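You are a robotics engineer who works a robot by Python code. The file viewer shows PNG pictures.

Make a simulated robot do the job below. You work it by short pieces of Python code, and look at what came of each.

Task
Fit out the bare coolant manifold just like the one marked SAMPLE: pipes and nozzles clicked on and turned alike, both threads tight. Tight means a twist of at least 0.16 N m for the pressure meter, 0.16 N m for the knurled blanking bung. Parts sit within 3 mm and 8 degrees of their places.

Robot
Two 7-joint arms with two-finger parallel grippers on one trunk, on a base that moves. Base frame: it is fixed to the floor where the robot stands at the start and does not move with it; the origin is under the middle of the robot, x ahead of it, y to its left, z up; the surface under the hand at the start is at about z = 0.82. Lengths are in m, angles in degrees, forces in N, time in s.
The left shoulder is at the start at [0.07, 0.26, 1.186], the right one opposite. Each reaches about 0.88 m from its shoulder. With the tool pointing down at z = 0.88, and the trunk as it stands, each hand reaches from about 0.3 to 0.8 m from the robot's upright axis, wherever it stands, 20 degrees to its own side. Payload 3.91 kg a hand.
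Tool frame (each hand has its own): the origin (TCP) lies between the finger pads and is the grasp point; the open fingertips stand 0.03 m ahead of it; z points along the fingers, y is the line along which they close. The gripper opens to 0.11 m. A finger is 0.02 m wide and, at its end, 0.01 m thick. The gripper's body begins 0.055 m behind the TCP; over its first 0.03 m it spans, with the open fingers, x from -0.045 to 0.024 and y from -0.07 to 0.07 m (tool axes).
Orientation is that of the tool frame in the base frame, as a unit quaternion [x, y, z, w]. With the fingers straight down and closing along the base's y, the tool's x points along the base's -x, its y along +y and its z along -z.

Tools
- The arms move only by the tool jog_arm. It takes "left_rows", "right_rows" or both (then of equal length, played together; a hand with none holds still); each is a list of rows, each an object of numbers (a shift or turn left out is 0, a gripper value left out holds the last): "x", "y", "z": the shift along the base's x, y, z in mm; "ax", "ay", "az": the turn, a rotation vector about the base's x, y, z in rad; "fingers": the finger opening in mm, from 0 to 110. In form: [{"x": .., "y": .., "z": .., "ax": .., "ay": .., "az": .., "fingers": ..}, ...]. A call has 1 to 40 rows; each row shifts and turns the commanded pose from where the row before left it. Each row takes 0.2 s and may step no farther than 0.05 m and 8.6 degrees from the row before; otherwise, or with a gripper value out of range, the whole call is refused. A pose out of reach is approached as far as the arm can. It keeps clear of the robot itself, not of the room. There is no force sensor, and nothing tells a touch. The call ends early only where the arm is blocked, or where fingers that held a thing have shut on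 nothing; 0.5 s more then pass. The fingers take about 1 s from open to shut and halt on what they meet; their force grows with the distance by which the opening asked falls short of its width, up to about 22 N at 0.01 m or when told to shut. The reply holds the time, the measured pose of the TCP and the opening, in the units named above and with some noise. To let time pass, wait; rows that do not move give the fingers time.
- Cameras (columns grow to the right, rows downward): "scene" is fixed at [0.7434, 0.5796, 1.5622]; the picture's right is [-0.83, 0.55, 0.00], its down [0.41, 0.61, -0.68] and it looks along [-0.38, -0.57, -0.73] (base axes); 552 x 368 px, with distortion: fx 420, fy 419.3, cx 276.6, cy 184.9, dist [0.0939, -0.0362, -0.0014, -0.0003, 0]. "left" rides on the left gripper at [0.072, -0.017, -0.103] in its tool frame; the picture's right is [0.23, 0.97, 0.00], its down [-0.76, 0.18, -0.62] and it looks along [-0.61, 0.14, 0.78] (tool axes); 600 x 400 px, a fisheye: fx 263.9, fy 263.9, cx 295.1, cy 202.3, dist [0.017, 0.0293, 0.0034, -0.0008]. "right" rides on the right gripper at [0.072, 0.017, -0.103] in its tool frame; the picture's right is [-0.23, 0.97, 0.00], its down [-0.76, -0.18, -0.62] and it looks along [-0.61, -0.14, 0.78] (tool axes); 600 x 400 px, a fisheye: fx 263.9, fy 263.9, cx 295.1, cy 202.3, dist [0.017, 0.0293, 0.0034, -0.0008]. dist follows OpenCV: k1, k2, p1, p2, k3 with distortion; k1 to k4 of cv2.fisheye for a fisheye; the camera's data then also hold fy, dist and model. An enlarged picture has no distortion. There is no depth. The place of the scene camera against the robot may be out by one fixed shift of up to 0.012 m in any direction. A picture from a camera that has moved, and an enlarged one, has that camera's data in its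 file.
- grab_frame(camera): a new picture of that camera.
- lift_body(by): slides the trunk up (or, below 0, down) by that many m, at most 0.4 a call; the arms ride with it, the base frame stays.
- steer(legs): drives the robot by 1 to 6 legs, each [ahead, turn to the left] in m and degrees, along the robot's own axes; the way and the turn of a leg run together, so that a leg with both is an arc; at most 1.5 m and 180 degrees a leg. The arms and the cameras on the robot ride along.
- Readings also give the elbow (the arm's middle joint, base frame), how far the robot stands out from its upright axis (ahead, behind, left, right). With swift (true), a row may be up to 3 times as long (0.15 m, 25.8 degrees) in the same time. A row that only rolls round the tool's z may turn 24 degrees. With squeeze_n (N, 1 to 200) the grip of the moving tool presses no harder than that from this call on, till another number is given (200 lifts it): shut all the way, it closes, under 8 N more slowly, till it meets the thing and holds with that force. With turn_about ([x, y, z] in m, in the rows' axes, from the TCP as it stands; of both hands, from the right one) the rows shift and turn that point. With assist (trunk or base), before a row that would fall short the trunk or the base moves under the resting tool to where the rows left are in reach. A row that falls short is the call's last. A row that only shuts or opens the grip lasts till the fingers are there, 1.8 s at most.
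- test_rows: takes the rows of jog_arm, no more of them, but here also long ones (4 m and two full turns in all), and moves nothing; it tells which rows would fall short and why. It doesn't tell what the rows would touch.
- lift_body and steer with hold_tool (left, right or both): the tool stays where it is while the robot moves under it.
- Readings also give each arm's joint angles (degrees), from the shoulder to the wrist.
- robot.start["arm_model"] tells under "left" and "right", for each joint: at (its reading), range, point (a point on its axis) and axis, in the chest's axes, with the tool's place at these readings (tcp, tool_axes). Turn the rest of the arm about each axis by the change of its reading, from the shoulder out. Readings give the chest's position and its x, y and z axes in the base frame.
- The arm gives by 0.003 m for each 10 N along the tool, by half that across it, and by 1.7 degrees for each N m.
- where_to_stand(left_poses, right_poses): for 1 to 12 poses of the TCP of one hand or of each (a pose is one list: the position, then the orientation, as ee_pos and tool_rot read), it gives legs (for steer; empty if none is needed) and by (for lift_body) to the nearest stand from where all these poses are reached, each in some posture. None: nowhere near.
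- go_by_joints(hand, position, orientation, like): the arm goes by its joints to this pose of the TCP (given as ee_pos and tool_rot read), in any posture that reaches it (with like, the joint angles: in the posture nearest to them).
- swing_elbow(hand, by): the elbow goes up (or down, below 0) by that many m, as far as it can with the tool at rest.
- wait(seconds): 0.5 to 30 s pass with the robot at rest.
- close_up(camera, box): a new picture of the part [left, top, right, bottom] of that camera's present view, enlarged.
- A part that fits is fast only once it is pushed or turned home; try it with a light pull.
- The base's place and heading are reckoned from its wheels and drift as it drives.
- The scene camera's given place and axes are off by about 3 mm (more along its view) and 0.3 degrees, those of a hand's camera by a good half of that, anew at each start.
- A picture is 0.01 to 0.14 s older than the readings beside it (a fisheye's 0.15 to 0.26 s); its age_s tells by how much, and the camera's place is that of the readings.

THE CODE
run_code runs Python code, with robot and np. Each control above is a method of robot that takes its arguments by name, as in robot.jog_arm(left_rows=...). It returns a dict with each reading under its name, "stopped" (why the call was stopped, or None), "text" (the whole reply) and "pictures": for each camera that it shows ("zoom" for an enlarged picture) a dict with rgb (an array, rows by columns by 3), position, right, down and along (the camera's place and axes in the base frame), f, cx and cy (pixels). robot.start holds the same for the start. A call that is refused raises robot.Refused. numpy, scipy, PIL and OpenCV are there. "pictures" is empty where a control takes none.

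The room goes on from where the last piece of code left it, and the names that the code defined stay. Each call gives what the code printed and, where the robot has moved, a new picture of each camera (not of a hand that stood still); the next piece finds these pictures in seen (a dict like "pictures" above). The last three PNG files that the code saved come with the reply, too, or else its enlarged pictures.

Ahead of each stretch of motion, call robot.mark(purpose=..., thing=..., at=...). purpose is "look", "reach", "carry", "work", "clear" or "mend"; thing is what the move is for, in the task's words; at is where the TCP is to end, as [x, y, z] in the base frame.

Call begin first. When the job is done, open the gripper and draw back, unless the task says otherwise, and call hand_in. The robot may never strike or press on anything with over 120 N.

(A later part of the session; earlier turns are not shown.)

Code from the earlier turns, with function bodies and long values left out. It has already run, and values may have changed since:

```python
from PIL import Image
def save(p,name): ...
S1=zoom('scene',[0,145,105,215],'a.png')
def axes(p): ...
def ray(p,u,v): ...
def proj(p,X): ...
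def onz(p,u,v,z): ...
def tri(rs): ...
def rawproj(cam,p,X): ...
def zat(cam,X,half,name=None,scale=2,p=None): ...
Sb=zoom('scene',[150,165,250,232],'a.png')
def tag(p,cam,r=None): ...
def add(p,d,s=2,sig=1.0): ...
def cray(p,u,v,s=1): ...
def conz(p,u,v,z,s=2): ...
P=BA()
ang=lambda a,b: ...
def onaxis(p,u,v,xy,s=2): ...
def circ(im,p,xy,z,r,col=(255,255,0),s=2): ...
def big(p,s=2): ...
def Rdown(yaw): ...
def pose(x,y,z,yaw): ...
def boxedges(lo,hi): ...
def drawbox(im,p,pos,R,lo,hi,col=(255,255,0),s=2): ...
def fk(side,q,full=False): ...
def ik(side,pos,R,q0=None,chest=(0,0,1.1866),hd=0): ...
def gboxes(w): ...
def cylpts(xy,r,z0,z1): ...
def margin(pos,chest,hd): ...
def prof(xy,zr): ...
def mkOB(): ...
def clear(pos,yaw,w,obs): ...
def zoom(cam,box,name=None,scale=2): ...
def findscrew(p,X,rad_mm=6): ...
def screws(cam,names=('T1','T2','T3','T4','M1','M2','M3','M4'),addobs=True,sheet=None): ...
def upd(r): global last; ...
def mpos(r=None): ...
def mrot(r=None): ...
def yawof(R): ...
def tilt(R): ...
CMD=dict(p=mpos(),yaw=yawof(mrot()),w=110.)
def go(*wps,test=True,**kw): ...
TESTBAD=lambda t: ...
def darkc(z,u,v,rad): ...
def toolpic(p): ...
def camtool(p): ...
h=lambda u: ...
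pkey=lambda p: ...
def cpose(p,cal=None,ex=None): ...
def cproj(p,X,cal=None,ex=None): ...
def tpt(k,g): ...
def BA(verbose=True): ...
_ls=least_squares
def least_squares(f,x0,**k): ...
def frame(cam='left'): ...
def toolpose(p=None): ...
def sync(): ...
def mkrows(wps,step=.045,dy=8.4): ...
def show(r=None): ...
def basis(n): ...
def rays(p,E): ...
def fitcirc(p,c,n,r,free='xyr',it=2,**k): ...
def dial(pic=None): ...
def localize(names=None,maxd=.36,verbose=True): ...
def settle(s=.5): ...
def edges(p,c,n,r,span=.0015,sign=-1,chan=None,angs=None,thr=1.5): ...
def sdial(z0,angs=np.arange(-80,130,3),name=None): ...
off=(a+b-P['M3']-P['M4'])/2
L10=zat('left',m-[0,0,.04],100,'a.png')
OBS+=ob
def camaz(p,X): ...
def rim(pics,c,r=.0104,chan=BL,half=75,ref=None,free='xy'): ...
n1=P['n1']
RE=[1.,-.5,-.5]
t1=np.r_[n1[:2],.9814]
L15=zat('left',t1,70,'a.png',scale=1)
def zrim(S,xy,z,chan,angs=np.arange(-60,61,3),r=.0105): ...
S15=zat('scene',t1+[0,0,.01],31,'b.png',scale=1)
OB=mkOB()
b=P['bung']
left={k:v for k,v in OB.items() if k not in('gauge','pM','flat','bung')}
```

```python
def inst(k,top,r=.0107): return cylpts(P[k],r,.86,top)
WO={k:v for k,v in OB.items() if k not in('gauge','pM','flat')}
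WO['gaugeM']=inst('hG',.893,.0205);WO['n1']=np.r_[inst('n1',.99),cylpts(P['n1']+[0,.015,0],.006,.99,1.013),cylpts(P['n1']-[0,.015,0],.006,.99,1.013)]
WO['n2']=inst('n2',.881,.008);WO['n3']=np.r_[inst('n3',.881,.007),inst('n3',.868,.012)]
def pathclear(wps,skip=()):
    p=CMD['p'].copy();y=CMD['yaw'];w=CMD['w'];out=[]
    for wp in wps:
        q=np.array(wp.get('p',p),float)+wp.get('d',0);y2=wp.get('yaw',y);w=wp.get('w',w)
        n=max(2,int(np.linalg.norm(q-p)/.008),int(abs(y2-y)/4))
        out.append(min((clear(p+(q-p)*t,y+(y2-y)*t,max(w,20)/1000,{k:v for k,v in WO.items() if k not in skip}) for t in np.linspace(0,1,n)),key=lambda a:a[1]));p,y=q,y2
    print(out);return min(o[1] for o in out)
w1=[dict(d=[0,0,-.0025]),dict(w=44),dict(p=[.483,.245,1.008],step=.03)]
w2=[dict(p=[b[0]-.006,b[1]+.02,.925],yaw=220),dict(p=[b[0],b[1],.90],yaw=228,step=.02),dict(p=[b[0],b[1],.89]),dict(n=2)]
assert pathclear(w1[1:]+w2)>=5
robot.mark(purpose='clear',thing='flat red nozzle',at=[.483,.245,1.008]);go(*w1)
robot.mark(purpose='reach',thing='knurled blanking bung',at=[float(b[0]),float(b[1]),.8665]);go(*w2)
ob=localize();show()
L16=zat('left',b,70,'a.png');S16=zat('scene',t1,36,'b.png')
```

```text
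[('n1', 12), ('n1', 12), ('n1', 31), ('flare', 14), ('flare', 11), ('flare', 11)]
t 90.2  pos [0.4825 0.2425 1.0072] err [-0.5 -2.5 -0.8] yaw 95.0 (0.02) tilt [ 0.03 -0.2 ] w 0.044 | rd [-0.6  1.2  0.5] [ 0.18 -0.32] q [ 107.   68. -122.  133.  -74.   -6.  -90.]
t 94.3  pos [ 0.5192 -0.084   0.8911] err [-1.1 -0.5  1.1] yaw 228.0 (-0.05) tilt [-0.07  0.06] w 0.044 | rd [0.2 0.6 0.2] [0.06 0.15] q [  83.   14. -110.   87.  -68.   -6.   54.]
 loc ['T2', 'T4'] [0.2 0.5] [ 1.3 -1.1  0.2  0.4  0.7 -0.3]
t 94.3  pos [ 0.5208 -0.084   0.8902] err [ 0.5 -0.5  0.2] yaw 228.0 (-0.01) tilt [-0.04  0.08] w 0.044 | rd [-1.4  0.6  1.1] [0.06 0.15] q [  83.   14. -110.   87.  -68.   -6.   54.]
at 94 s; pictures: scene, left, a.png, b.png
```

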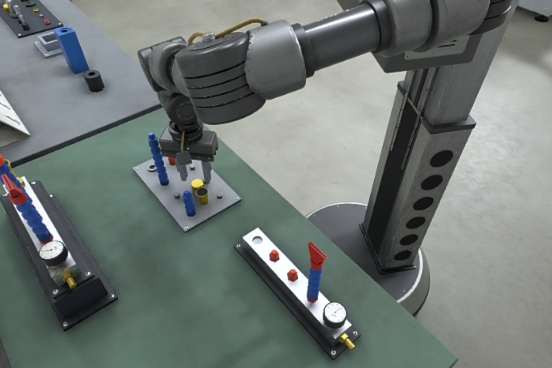

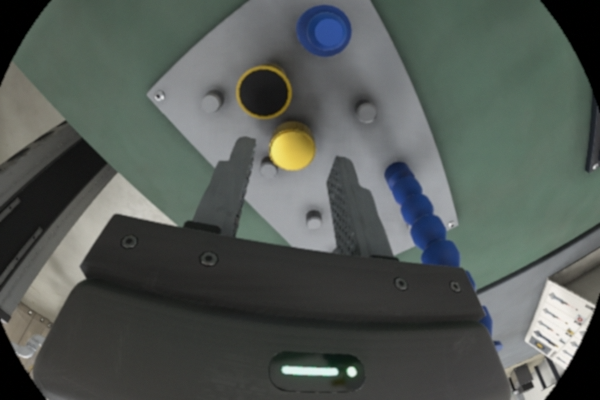

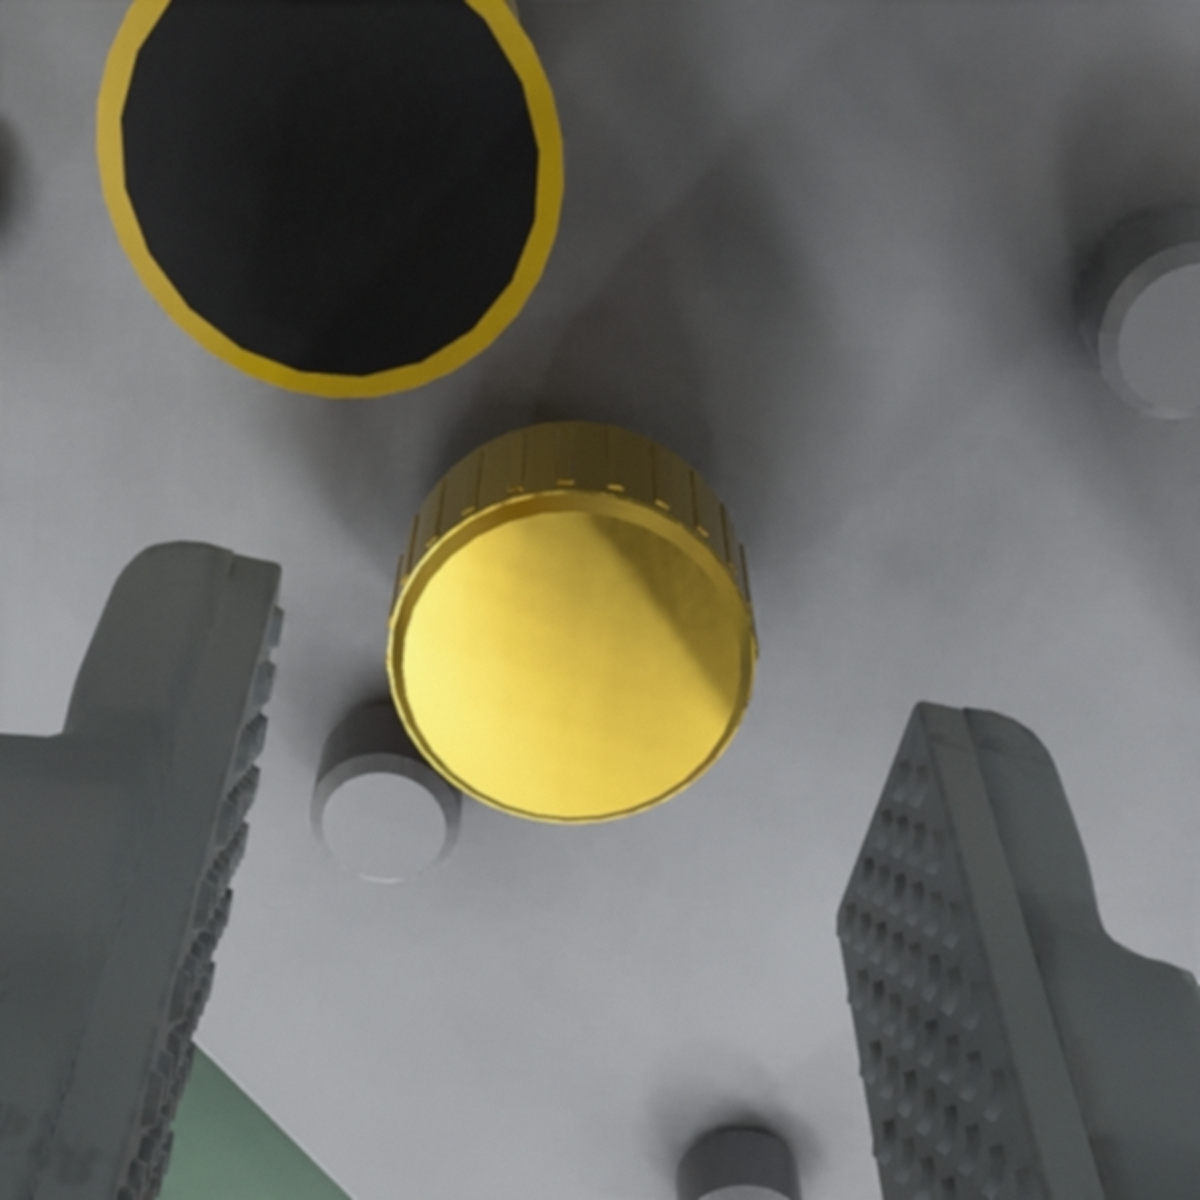

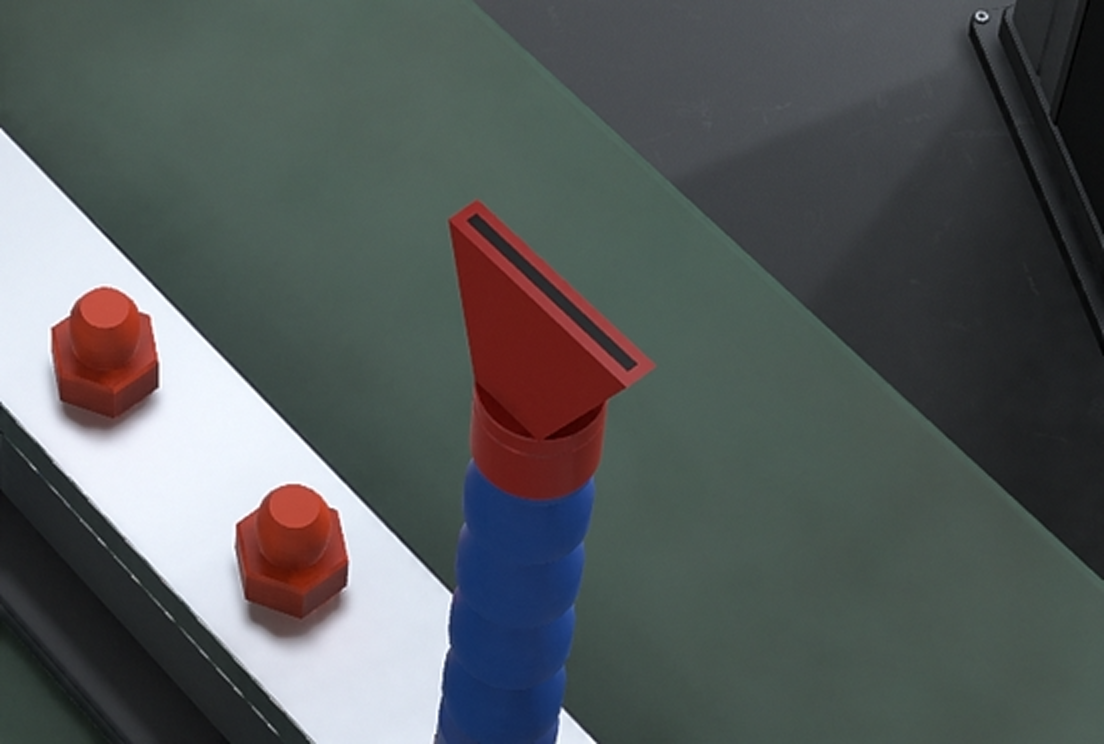

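```python
zt=onaxis(S16,552,292,n1);print('flat top',zt,'slot heading',ang(conz(S16,473,217,zt[0]),conz(S16,631,367,zt[0])),'sample',ang(conz(S1,55,324,1.082),conz(S1,127,464,1.082)),onaxis(S1,92,393,P['n1']+off)[0]-.07)
zrim(S16,n1,.97,RE)
xb=fitcirc(L16,b,[0,0,1],.014,'xyr',span=.001);print(xb,fitcirc(L10,b,[0,0,1],.014,'xyr',span=.001),fitcirc(Sb,b,[0,0,1],.014,'xyr',span=.001))
RBU=xb[0][5]
sync()
go(dict(p=[b[0],b[1],.872],step=.012,w=40),dict(p=[b[0],b[1],.8665]),dict(n=1))
def bung(name=None,zt=.017):
    p,R=toolpose();c=p+R.apply([0,0,zt]);pic=zat('left',c,40,name,scale=1)
    x,e,n=fitcirc(pic,c,[0,0,1],RBU,'xy',span=.002,it=3);x,e,n=fitcirc(pic,x[:3],[0,0,1],RBU,'xyzab',span=.0006)
    print('bung',x[:3],'tilt',np.degrees(x[3:5]).round(2),'res',e,n,'in tool',(R.inv().apply(x[:3]-p)*1000).round(2))
    if name:
        im=big(pic);circ(im,pic,x,x[2],RBU,(255,0,0));Image.fromarray(im).save(name)
    return x,pic
ob=localize();show();x,pic=bung('a.png')
```

```text
flat top (np.float64(1.0123), 0.46) slot heading 95.55183587290107 sample 94.89429764195073 1.0111999999999999
scene rim z 0.9701 0.028 41
(array([ 0.5206, -0.0826,  0.8494,  0.    ,  0.    ,  0.0138]), 0.088, 72) (array([ 0.5207, -0.0836,  0.8494,  0.    ,  0.    ,  0.013 ]), 0.039, 70) (array([ 0.5206, -0.0837,  0.8494,  0.    ,  0.    ,  0.0131]), 0.092, 72)
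t 95.3  pos [ 0.5192 -0.0843  0.8662] err [-1.1 -0.8 -0.3] yaw 228.0 (0.02) tilt [-0.08  0.1 ] w 0.0402 | rd [0.4 0.3 0.1] [0.06 0.15] q [  80.   13. -111.   84.  -66.   -8.   52.]
 loc ['T2', 'T4'] [0.4 0.6] [ 0.7 -0.1 -2.1 -0.1  0.5  0.5]
t 95.3  pos [ 0.5206 -0.0834  0.8678] err [0.3 0.1 1.3] yaw 228.0 (0.02) tilt [-0.05  0.07] w 0.0402 | rd [-1.  -0.6 -1.5] [0.06 0.15] q [  80.   13. -111.   84.  -66.   -8.   52.]
bung [ 0.5207 -0.0824  0.8496] tilt [ 1.48 -0.5 ] res 0.06 72 in tool [ 0.84 -0.52 18.16]
at 95 s; pictures: scene, left, a.png
```

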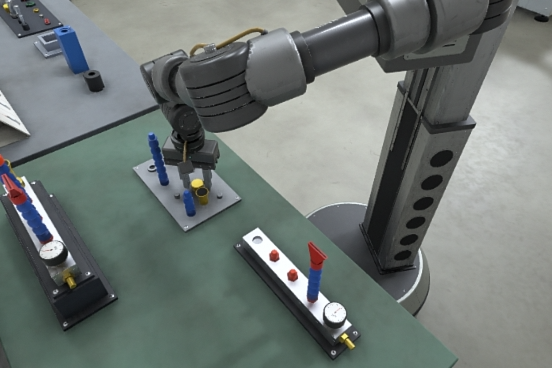

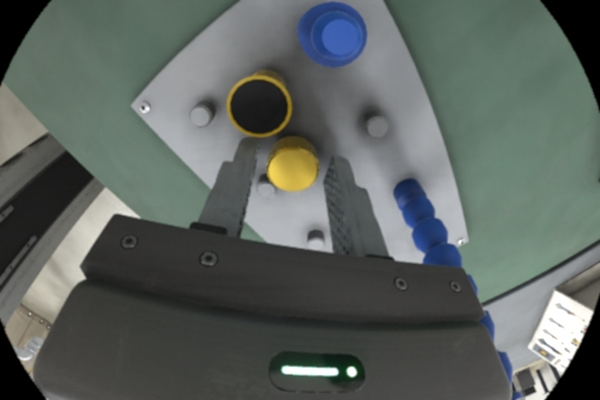

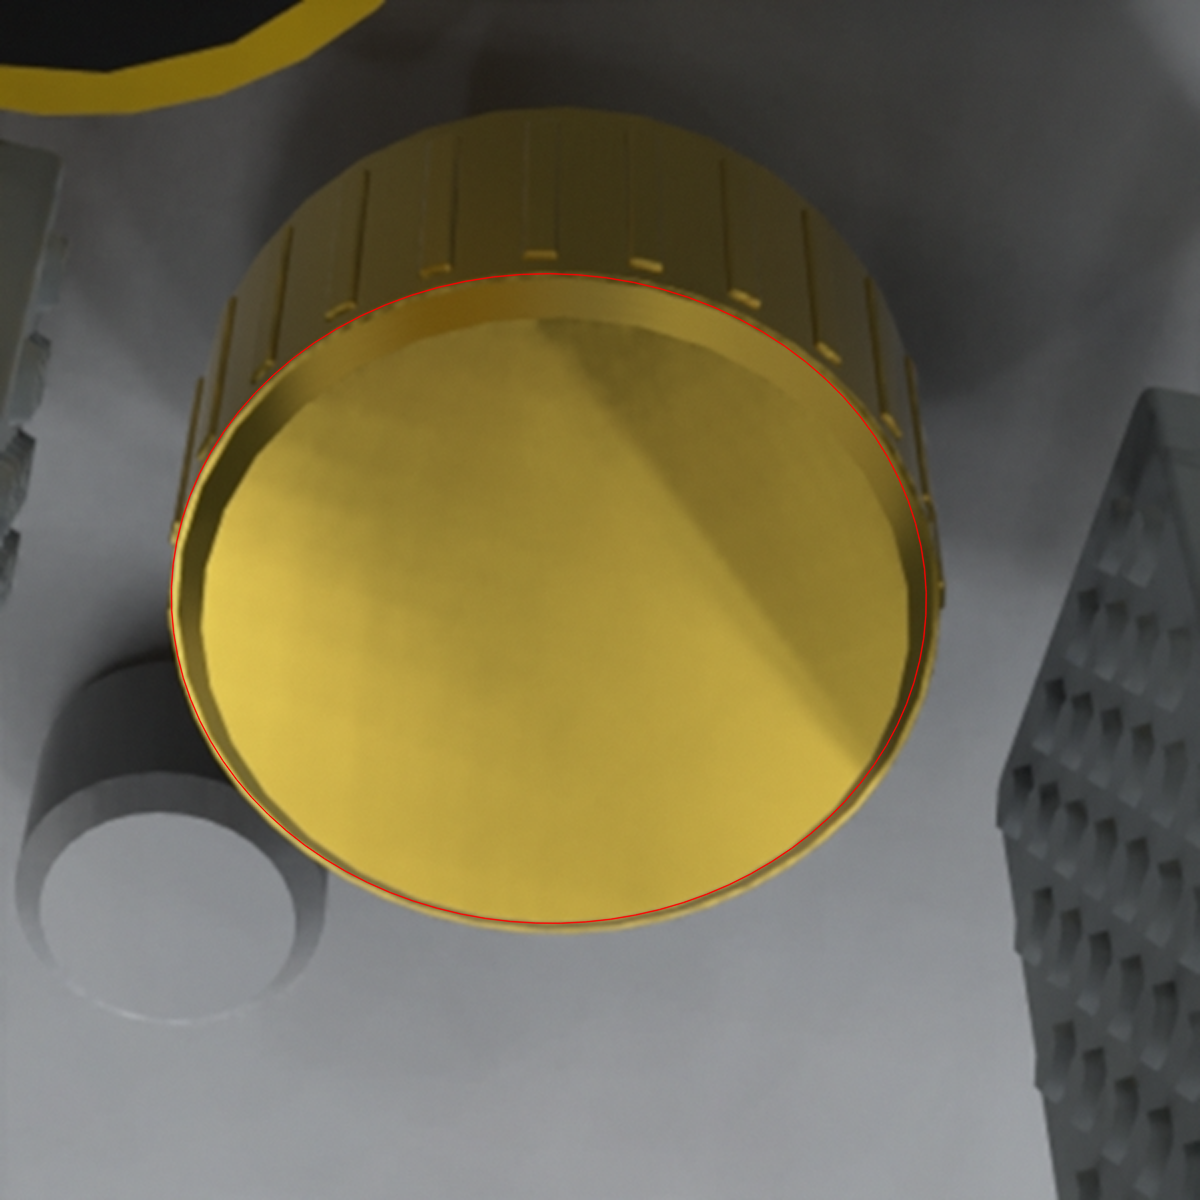

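```python
go(dict(w=0),squeeze_n=16)
hB=P['hB'];WO.pop('bung')
wps=[dict(d=[0,0,.016],step=.008),dict(d=[0,0,.035],step=.02),dict(p=[.505,-.04,.94],yaw=245,step=.03),dict(p=[hB[0]+.001,hB[1]-.01,.925],yaw=320),dict(p=[hB[0]+.001,hB[1],.913],yaw=328),dict(p=[hB[0]+.001,hB[1],.9045],step=.005),dict(n=3)]
assert pathclear(wps)>=5
robot.mark(purpose='carry',thing='knurled blanking bung',at=[float(hB[0]),float(hB[1]),.9]);go(*wps)
ob=localize();show()
L17=zat('left',hB+[0,0,.015],60,'a.png');S17=zat('scene',hB+[0,0,.02],31,'b.png')
```

```text
t 96.2  pos [ 0.5195 -0.0844  0.8659] err [-0.8 -0.9 -0.6] yaw 228.0 (0.02) tilt [-0.1   0.14] w 0.0273 | rd [0.4 0.2 0.1] [0.06 0.15] q [  80.   13. -111.   84.  -66.   -7.   52.]
[('peg1', 7), ('flare', 11), ('pL', 19), ('pS', 34), ('n3', 25), ('n3', 21), ('n3', 21)]
t 100.7  pos [0.4931 0.1361 0.9045] err [-0.8 -1.  -0. ] yaw 328.0 (-0.20) tilt [-0.23 -0.14] w 0.0273 | rd [ 2.2 -0.1 -1.4] [-0.33  0.1 ] q [  81.   48. -109.  118.  -70.  -17.  148.]
 loc ['M1', 'T2'] [0.3 0.5] [ 0.7 -0.3  0.8  0.1  0.7 -0.1]
t 100.7  pos [0.4936 0.1367 0.9036] err [-0.3 -0.3 -0.9] yaw 328.0 (-0.17) tilt [-0.23 -0.11] w 0.0273 | rd [ 1.7 -0.7 -0.5] [-0.33  0.1 ] q [  81.   48. -109.  118.  -70.  -17.  148.]
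at 101 s; pictures: scene, left, a.png, b.png
```

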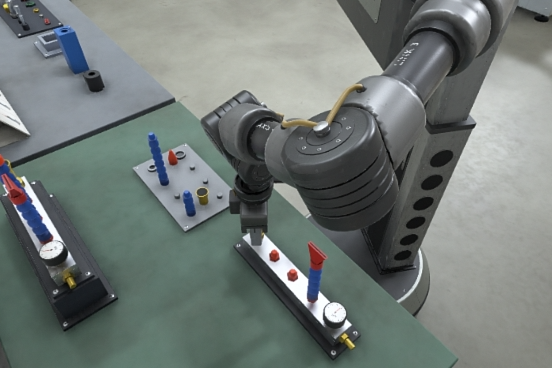

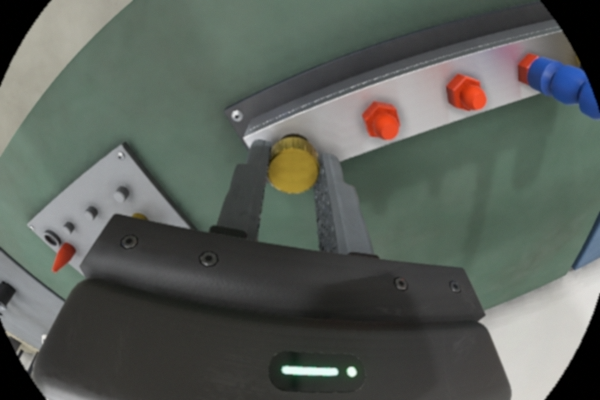

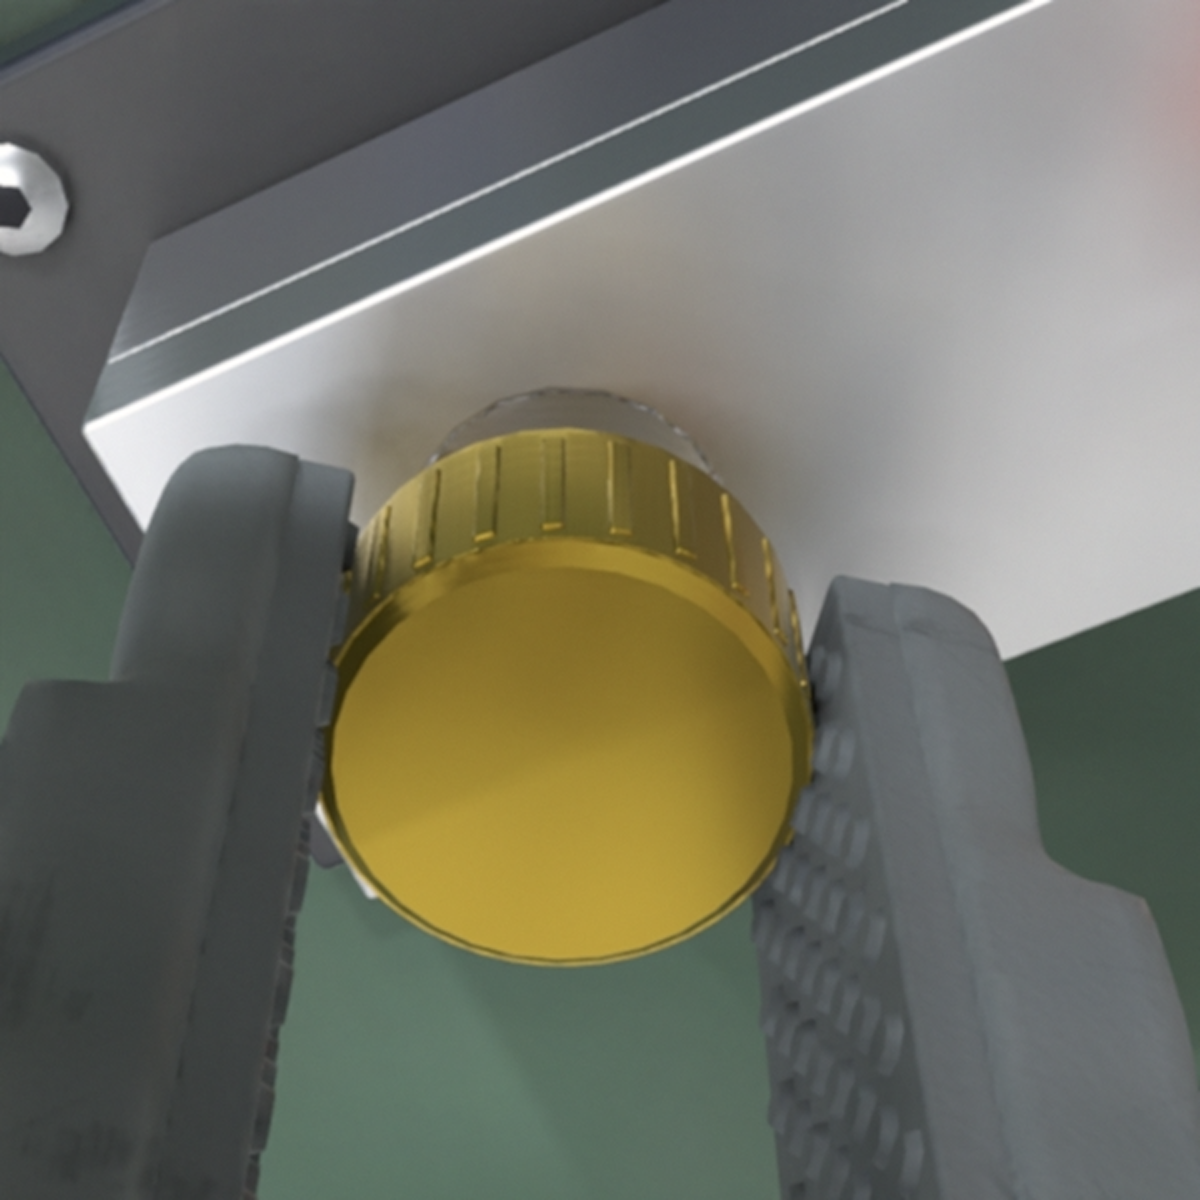

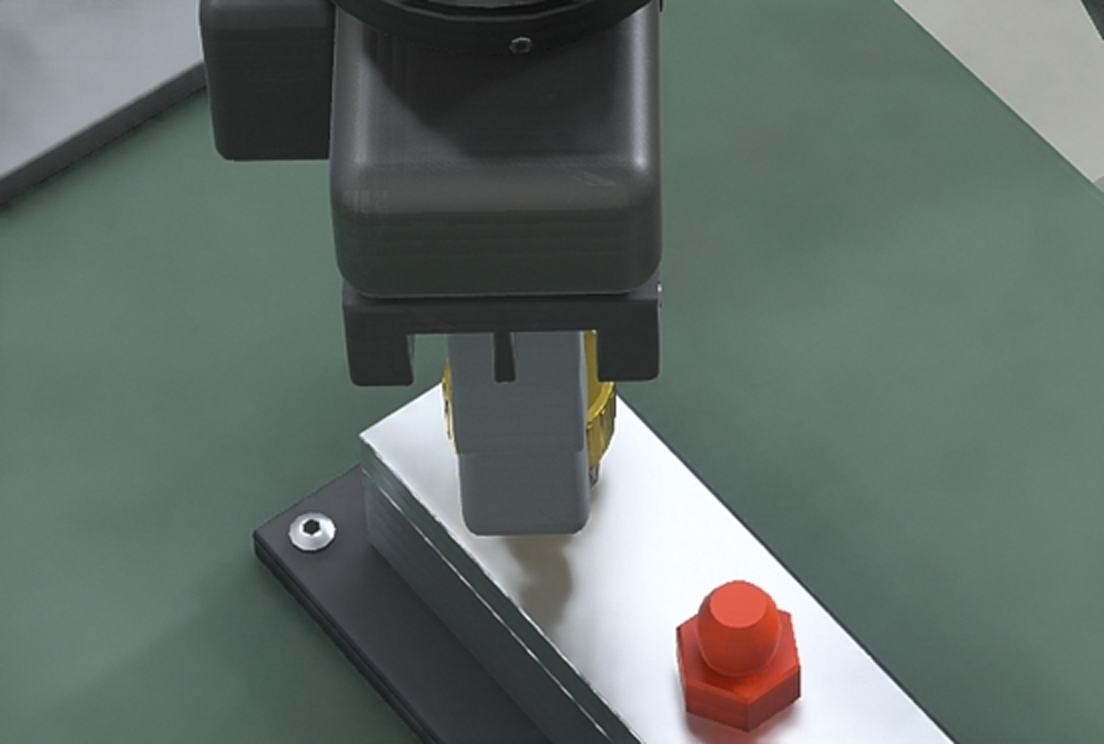

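```python
OBS+=ob;add(L17,dict(cA=(83,428),cB=(374,899)))
for k in('n3','n2'):
    z=zat('left',P[k],28);x,e,n=fitcirc(z,P[k],[0,0,1],.00455,'xy',chan=[0,.5,.5],span=.0012,it=3);print(k,(x[:3]-P[k])*1000,e,n)
    if e<.07: u,v=cproj(z,x[:3]);OBS.append((z,k,u,v,2.))
BA(False);hB=P['hB'];RBU=.01305
p,R=toolpose()
def fitpts(pic,pts,c,r,free,s=2):
    E=(np.array(pts,float)+.5)/s-.5;o,D=rays(pic,E);x=np.r_[c,r];idx=['xyzr'.index(ch) for ch in free]
    def f(y):
        z=x.copy();z[idx]=y;X=o+D*((z[2]-o[2])/D[:,2])[:,None];return (np.linalg.norm(X-z[:3],axis=1)-z[3])*1000
    s_=_ls(f,x[idx],x_scale=1e-3);x[idx]=s_.x;return x,s_.fun.round(2)
pts=[(332,757),(794,760),(560,568),(562,959)]
for fr in('xyr','xyz'):
    x,e=fitpts(L17,pts,p-[0,0,.0165],RBU,fr);print(fr,x,e,'tool',(R.inv().apply(x[:3]-p)*1000).round(2),'to hole',((x[:3]-hB)*1000).round(2))
print(fitcirc(L17,x[:3],[0,0,1],RBU,'xyzab',span=.0004))
print('hole',fitpts(L17,[(440,450),(490,406),(565,387),(650,410),(710,468)],hB,.0104,'xy'),hB)
print('scene sides',onaxis(S17,442,400,hB),onaxis(S17,617,402,hB))
```

```text
n3 [0.4113 0.2792 0.    ] 0.058 47
n2 [0.5466 0.8598 0.    ] 0.02 31
rms 0.6 2.9
xyr [0.4933 0.1365 0.887  0.013 ] [ 0.06  0.06 -0.07 -0.06] tool [ 0.1   0.11 16.5 ] to hole [ 0.48 -0.43 27.62]
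xyz [0.4939 0.1364 0.8861 0.0131] [ 0.06  0.06 -0.07 -0.06] tool [-0.44  0.23 17.38] to hole [ 1.   -0.62 26.73]
(array([ 0.4937,  0.1364,  0.8863,  0.0079, -0.001 ,  0.0131]), 0.018, 56)
hole (array([0.4928, 0.1369, 0.8593, 0.0104]), array([-0.12,  0.05,  0.09, -0.06, -0.04])) [0.4929 0.137  0.8593]
scene sides (np.float64(0.8806), 15.46) (np.float64(0.8772), 13.96)
at 101 s; pictures: 490_zoom.png, 492_zoom.png
```

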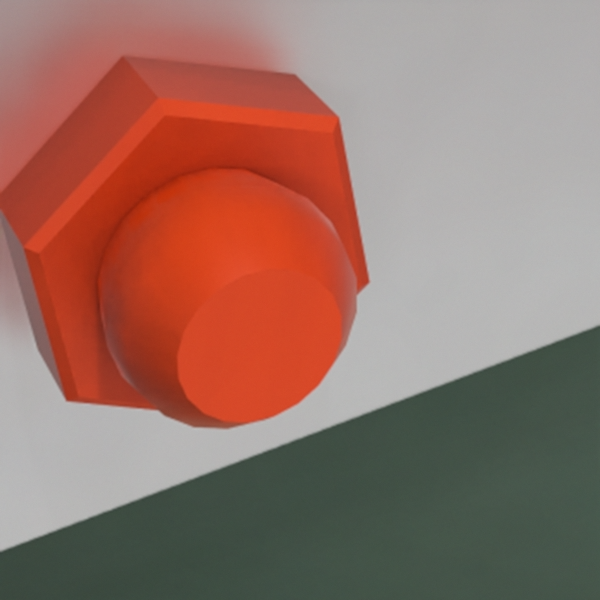

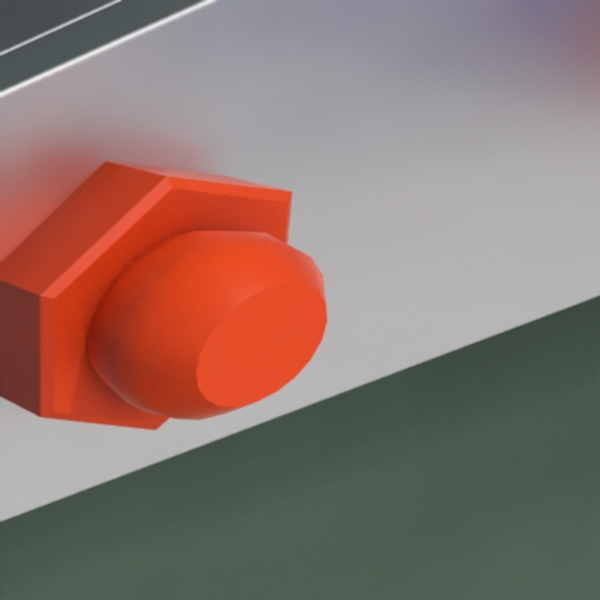

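```python
sync()
go(dict(d=[-.00055,.0004,-.002]),dict(d=[0,0,-.007],step=.002),dict(n=2))
ob=localize();show()
def bung(name=None,zt=.017,off=(0,0)):
    p,R=toolpose();c=p+R.apply([off[0],off[1],zt]);pic=zat('left',c,45,name,scale=1)
    x,e,n=fitcirc(pic,c,[0,0,1],RBU,'xy',span=.0005,it=3);x,e,n=fitcirc(pic,x[:3],[0,0,1],RBU,'xyzab',span=.0004)
    print('bung',x[:3],'tilt',np.degrees(x[3:5]).round(2),'res',e,n,'in tool',(R.inv().apply(x[:3]-p)*1000).round(2),'to hole',((x[:3]-hB)*1000).round(2))
    if name:
        im=big(pic);circ(im,pic,x,x[2],RBU,(255,0,0));Image.fromarray(im).save(name)
    return x,pic
x,pic=bung('a.png')
```

```text
t 102.2  pos [0.4942 0.1363 0.8985] err [ 1.3 -0.6  4. ] yaw 327.8 (0.06) tilt [-0.15 -0.15] w 0.0273 | rd [-1.4  1.2  0. ] [-0.25 -0.05] q [  80.   48. -109.  117.  -69.  -18.  147.]
 loc ['M1', 'T2'] [0.3 0.7] [ 0.2 -1.3 -0.6  0.5 -0.2  0.6]
t 102.2  pos [0.4929 0.1369 0.8981] err [0.  0.1 3.7] yaw 327.8 (0.02) tilt [-0.17 -0.13] w 0.0273 | rd [-0.1  0.6  0.4] [-0.25 -0.05] q [  80.   48. -109.  117.  -69.  -18.  147.]
bung [0.4932 0.1369 0.8808] tilt [ 0.2  -0.11] res 0.018 55 in tool [-0.3   0.16 17.32] to hole [ 0.33 -0.11 21.45]
at 102 s; pictures: scene, left, a.png
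```

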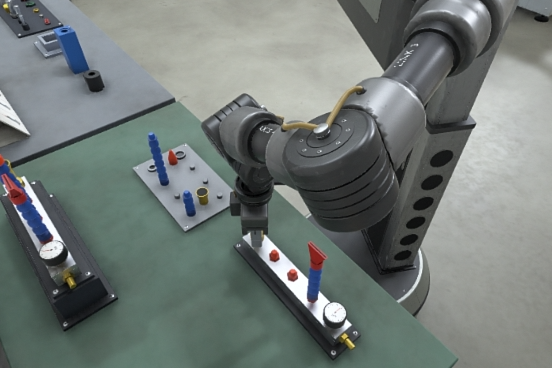

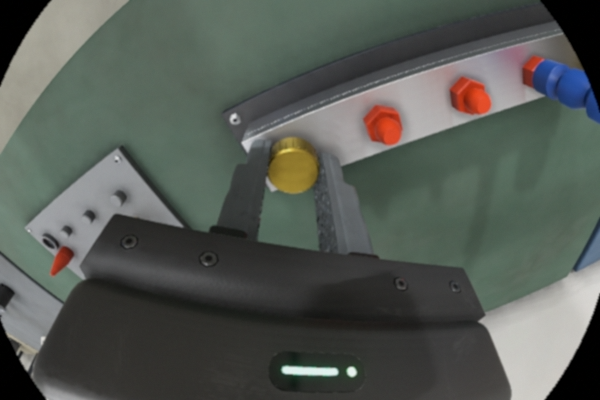

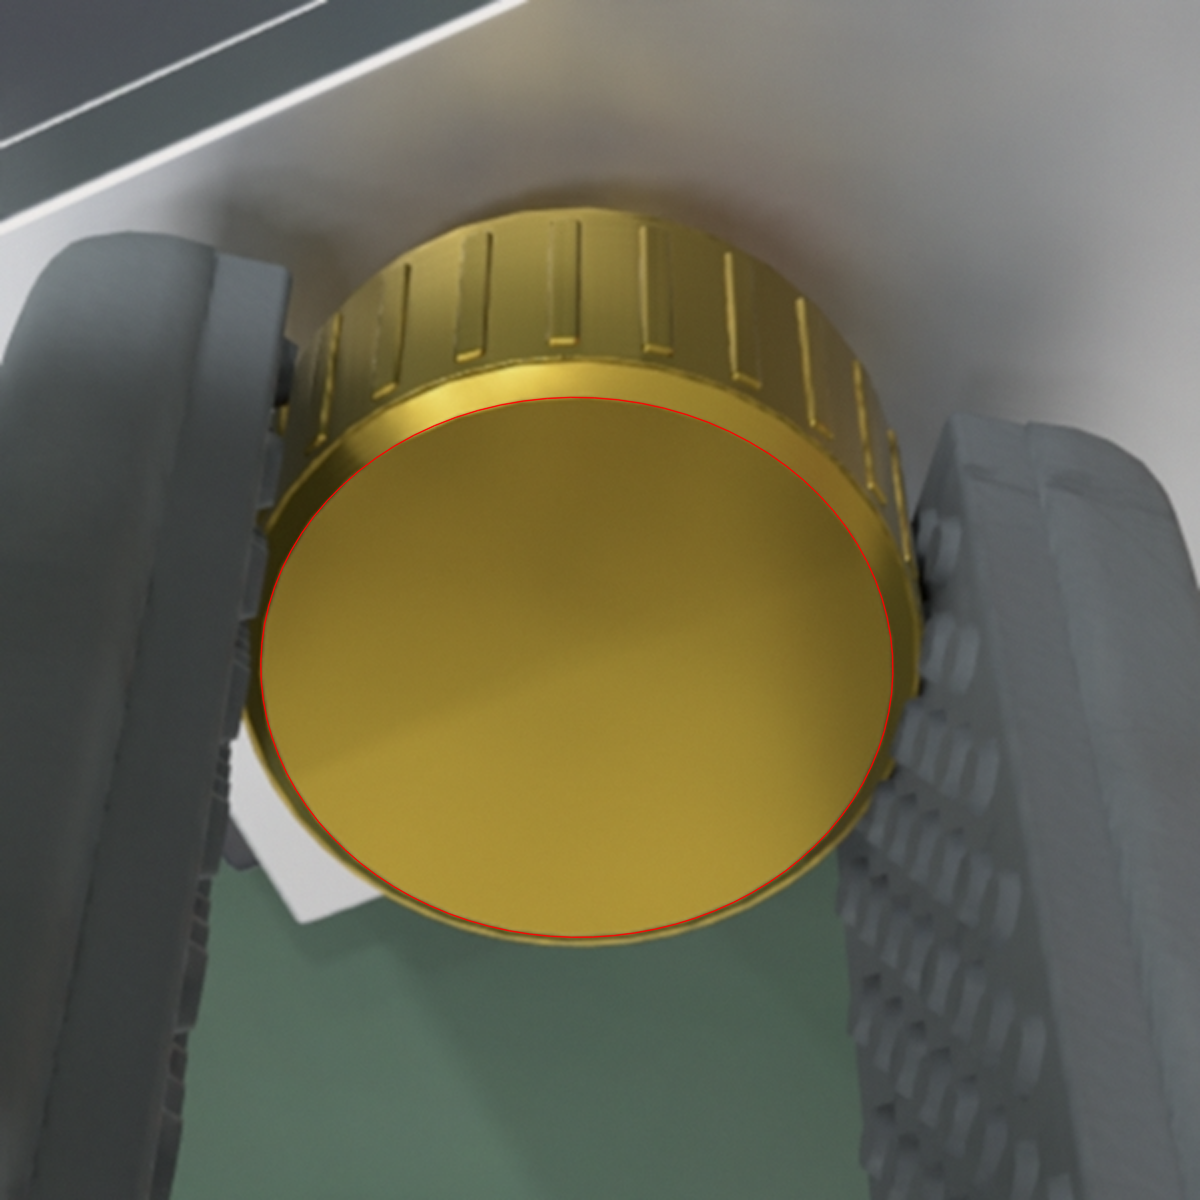

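```python
zs=P['M1'][2]+.07
c_,d_=conz(S1,347,398,zs),conz(S1,66,525,zs);offB=(c_+d_-P['M1']-P['M2'])/2
xs,e=fitpts(S1,[(190,344),(212,349),(229,363),(235,382),(229,399)],hB+offB+[0,0,.015],RBU,'z');print('sample bung top above bar',(xs[2]-.07-hB[2])*1000,e)
robot.mark(purpose='work',thing='knurled blanking bung',at=[float(hB[0]),float(hB[1]),.893])
y0=CMD['yaw']
go(dict(d=[0,0,.001],yaw=y0-8),dict(yaw=y0-160,dy=12),dict(n=2))
ob=localize();show();x,pic=bung('a.png')
S17=zat('scene',hB+[0,0,.02],31,'b.png')
```

```text
sample bung top above bar 15.790567149386202 [ 0.46  0.16 -0.09  0.28  0.44]
t 105.5  pos [0.4925 0.1373 0.8981] err [-0.3  0.5  2.7] yaw 167.8 (0.13) tilt [-0.04  0.14] w 0.0273 | rd [-0.7  0.3 -1.3] [-0.1   0.13] q [  86.   46. -118.  118.  -63.  -17.  -12.]
 loc ['M2', 'n2', 'n3', 'T2'] [2.4 2.  0.6 3. ] [ 0.1 -0.8  0.3  1.1  3.  -4.8]
t 105.5  pos [0.4931 0.1369 0.8974] err [0.2 0.  1.9] yaw 167.8 (0.45) tilt [0.02 0.18] w 0.0273 | rd [-1.3  0.7 -0.6] [-0.1   0.13] q [  86.   46. -118.  118.  -63.  -17.  -12.]
bung [0.4935 0.1367 0.8809] tilt [ 0.21 -1.38] res 0.024 51 in tool [ 0.46  0.13 16.44] to hole [ 0.63 -0.27 21.59]
at 106 s; pictures: scene, left, a.png, b.png
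```

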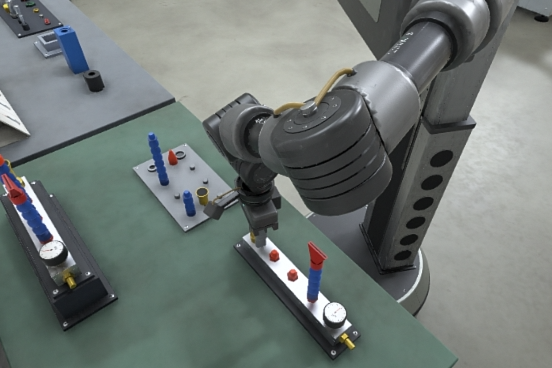

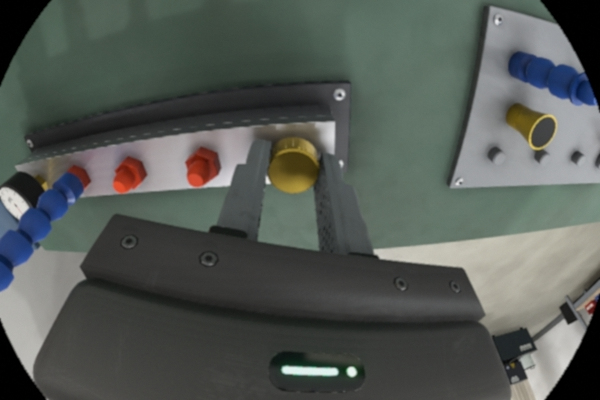

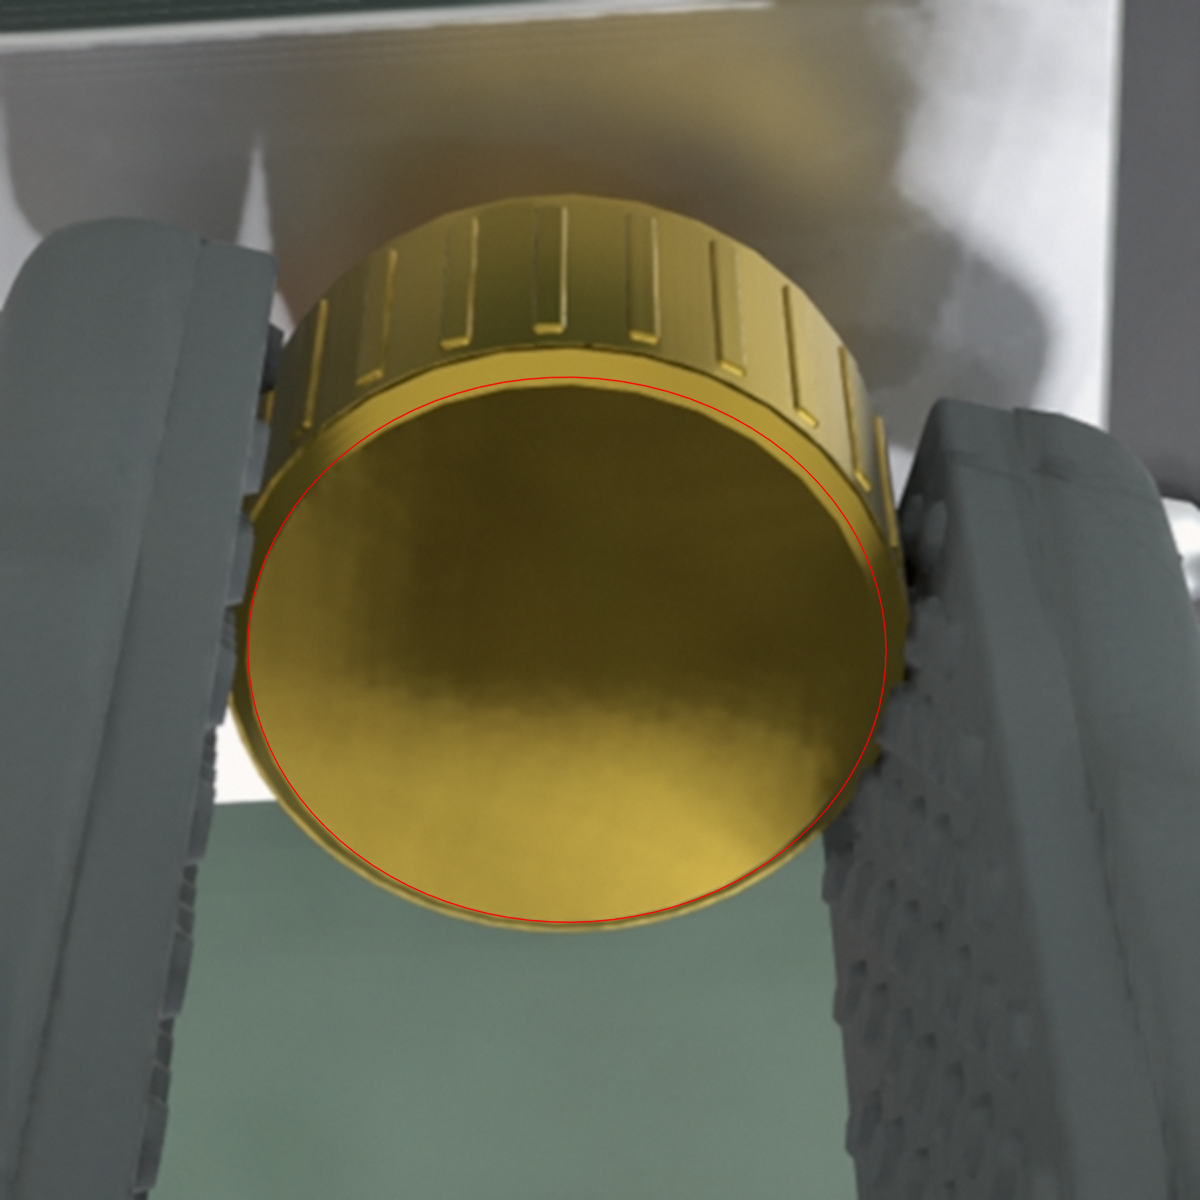

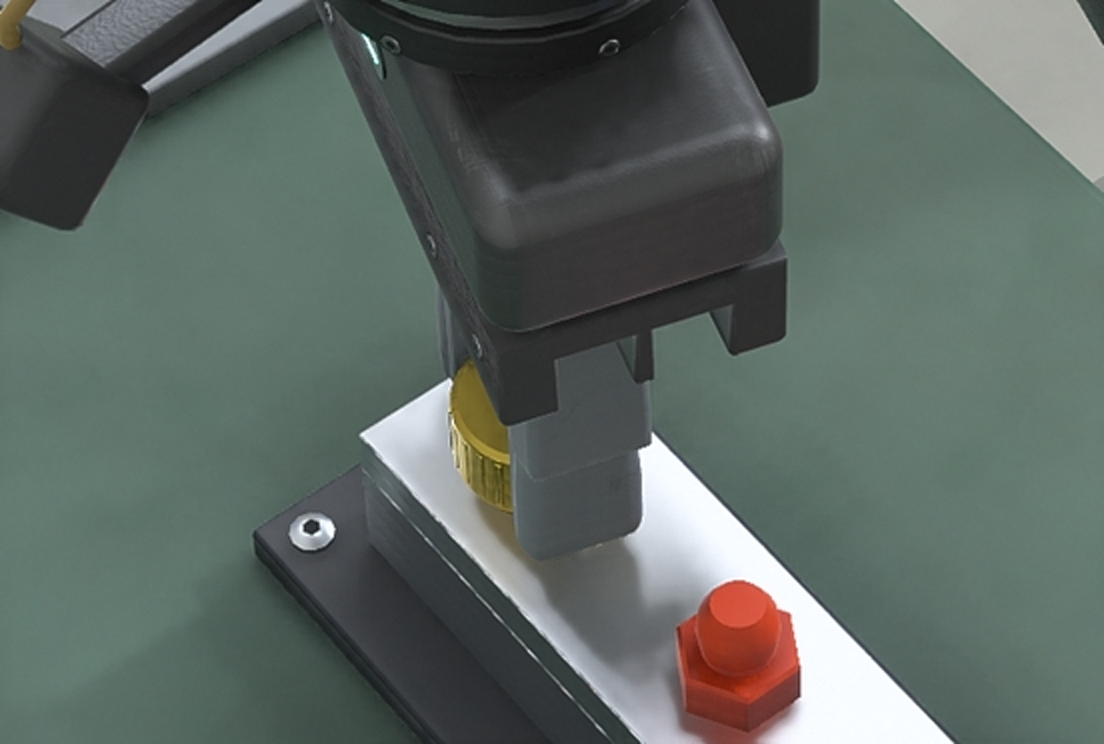

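```python
Sprev=S17
go(dict(yaw=CMD['yaw']-152,dy=17),dict(n=2))
ob=localize();show()
S17=zat('scene',hB+[0,0,.02],31,'b.png');x,pic=bung('a.png')
YE=[.5,.5,-1.]
def bz(S,z=.866,angs=np.arange(-80,81,3)): return zrim(S,hB,z,YE,angs=angs,r=.0141)
bz(Sprev,angs=np.arange(-70,-20,2));bz(S17)
```

```text
t 107.8  pos [0.4938 0.1364 0.8974] err [ 0.9 -0.5  2. ] yaw 15.8 (0.28) tilt [-0.18  0.07] w 0.0273 | rd [-0.7  1.7 -1.8] [-0.23 -0.03] q [  89.   45. -124.  118.  -59.  -16. -163.]
 loc ['M1', 'M2', 'M3', 'T3'] [0.6 0.2 1.2 0.5] [ 0.5 -0.9  0.4  0.4  1.5 -1.4]
t 107.8  pos [0.493  0.1368 0.8966] err [ 0.1 -0.1  1.1] yaw 15.8 (0.40) tilt [-0.21  0.07] w 0.0273 | rd [ 0.1  1.3 -1. ] [-0.23 -0.03] q [  89.   45. -124.  118.  -59.  -16. -163.]
bung [0.4934 0.1371 0.8791] tilt [ 0.35 -0.04] res 0.019 58 in tool [-0.49  0.17 17.5 ] to hole [ 0.52  0.14 19.74]
scene rim z 0.8653 0.056 25
scene rim z 0.8644 0.058 31
at 108 s; pictures: scene, left, b.png, a.png
```

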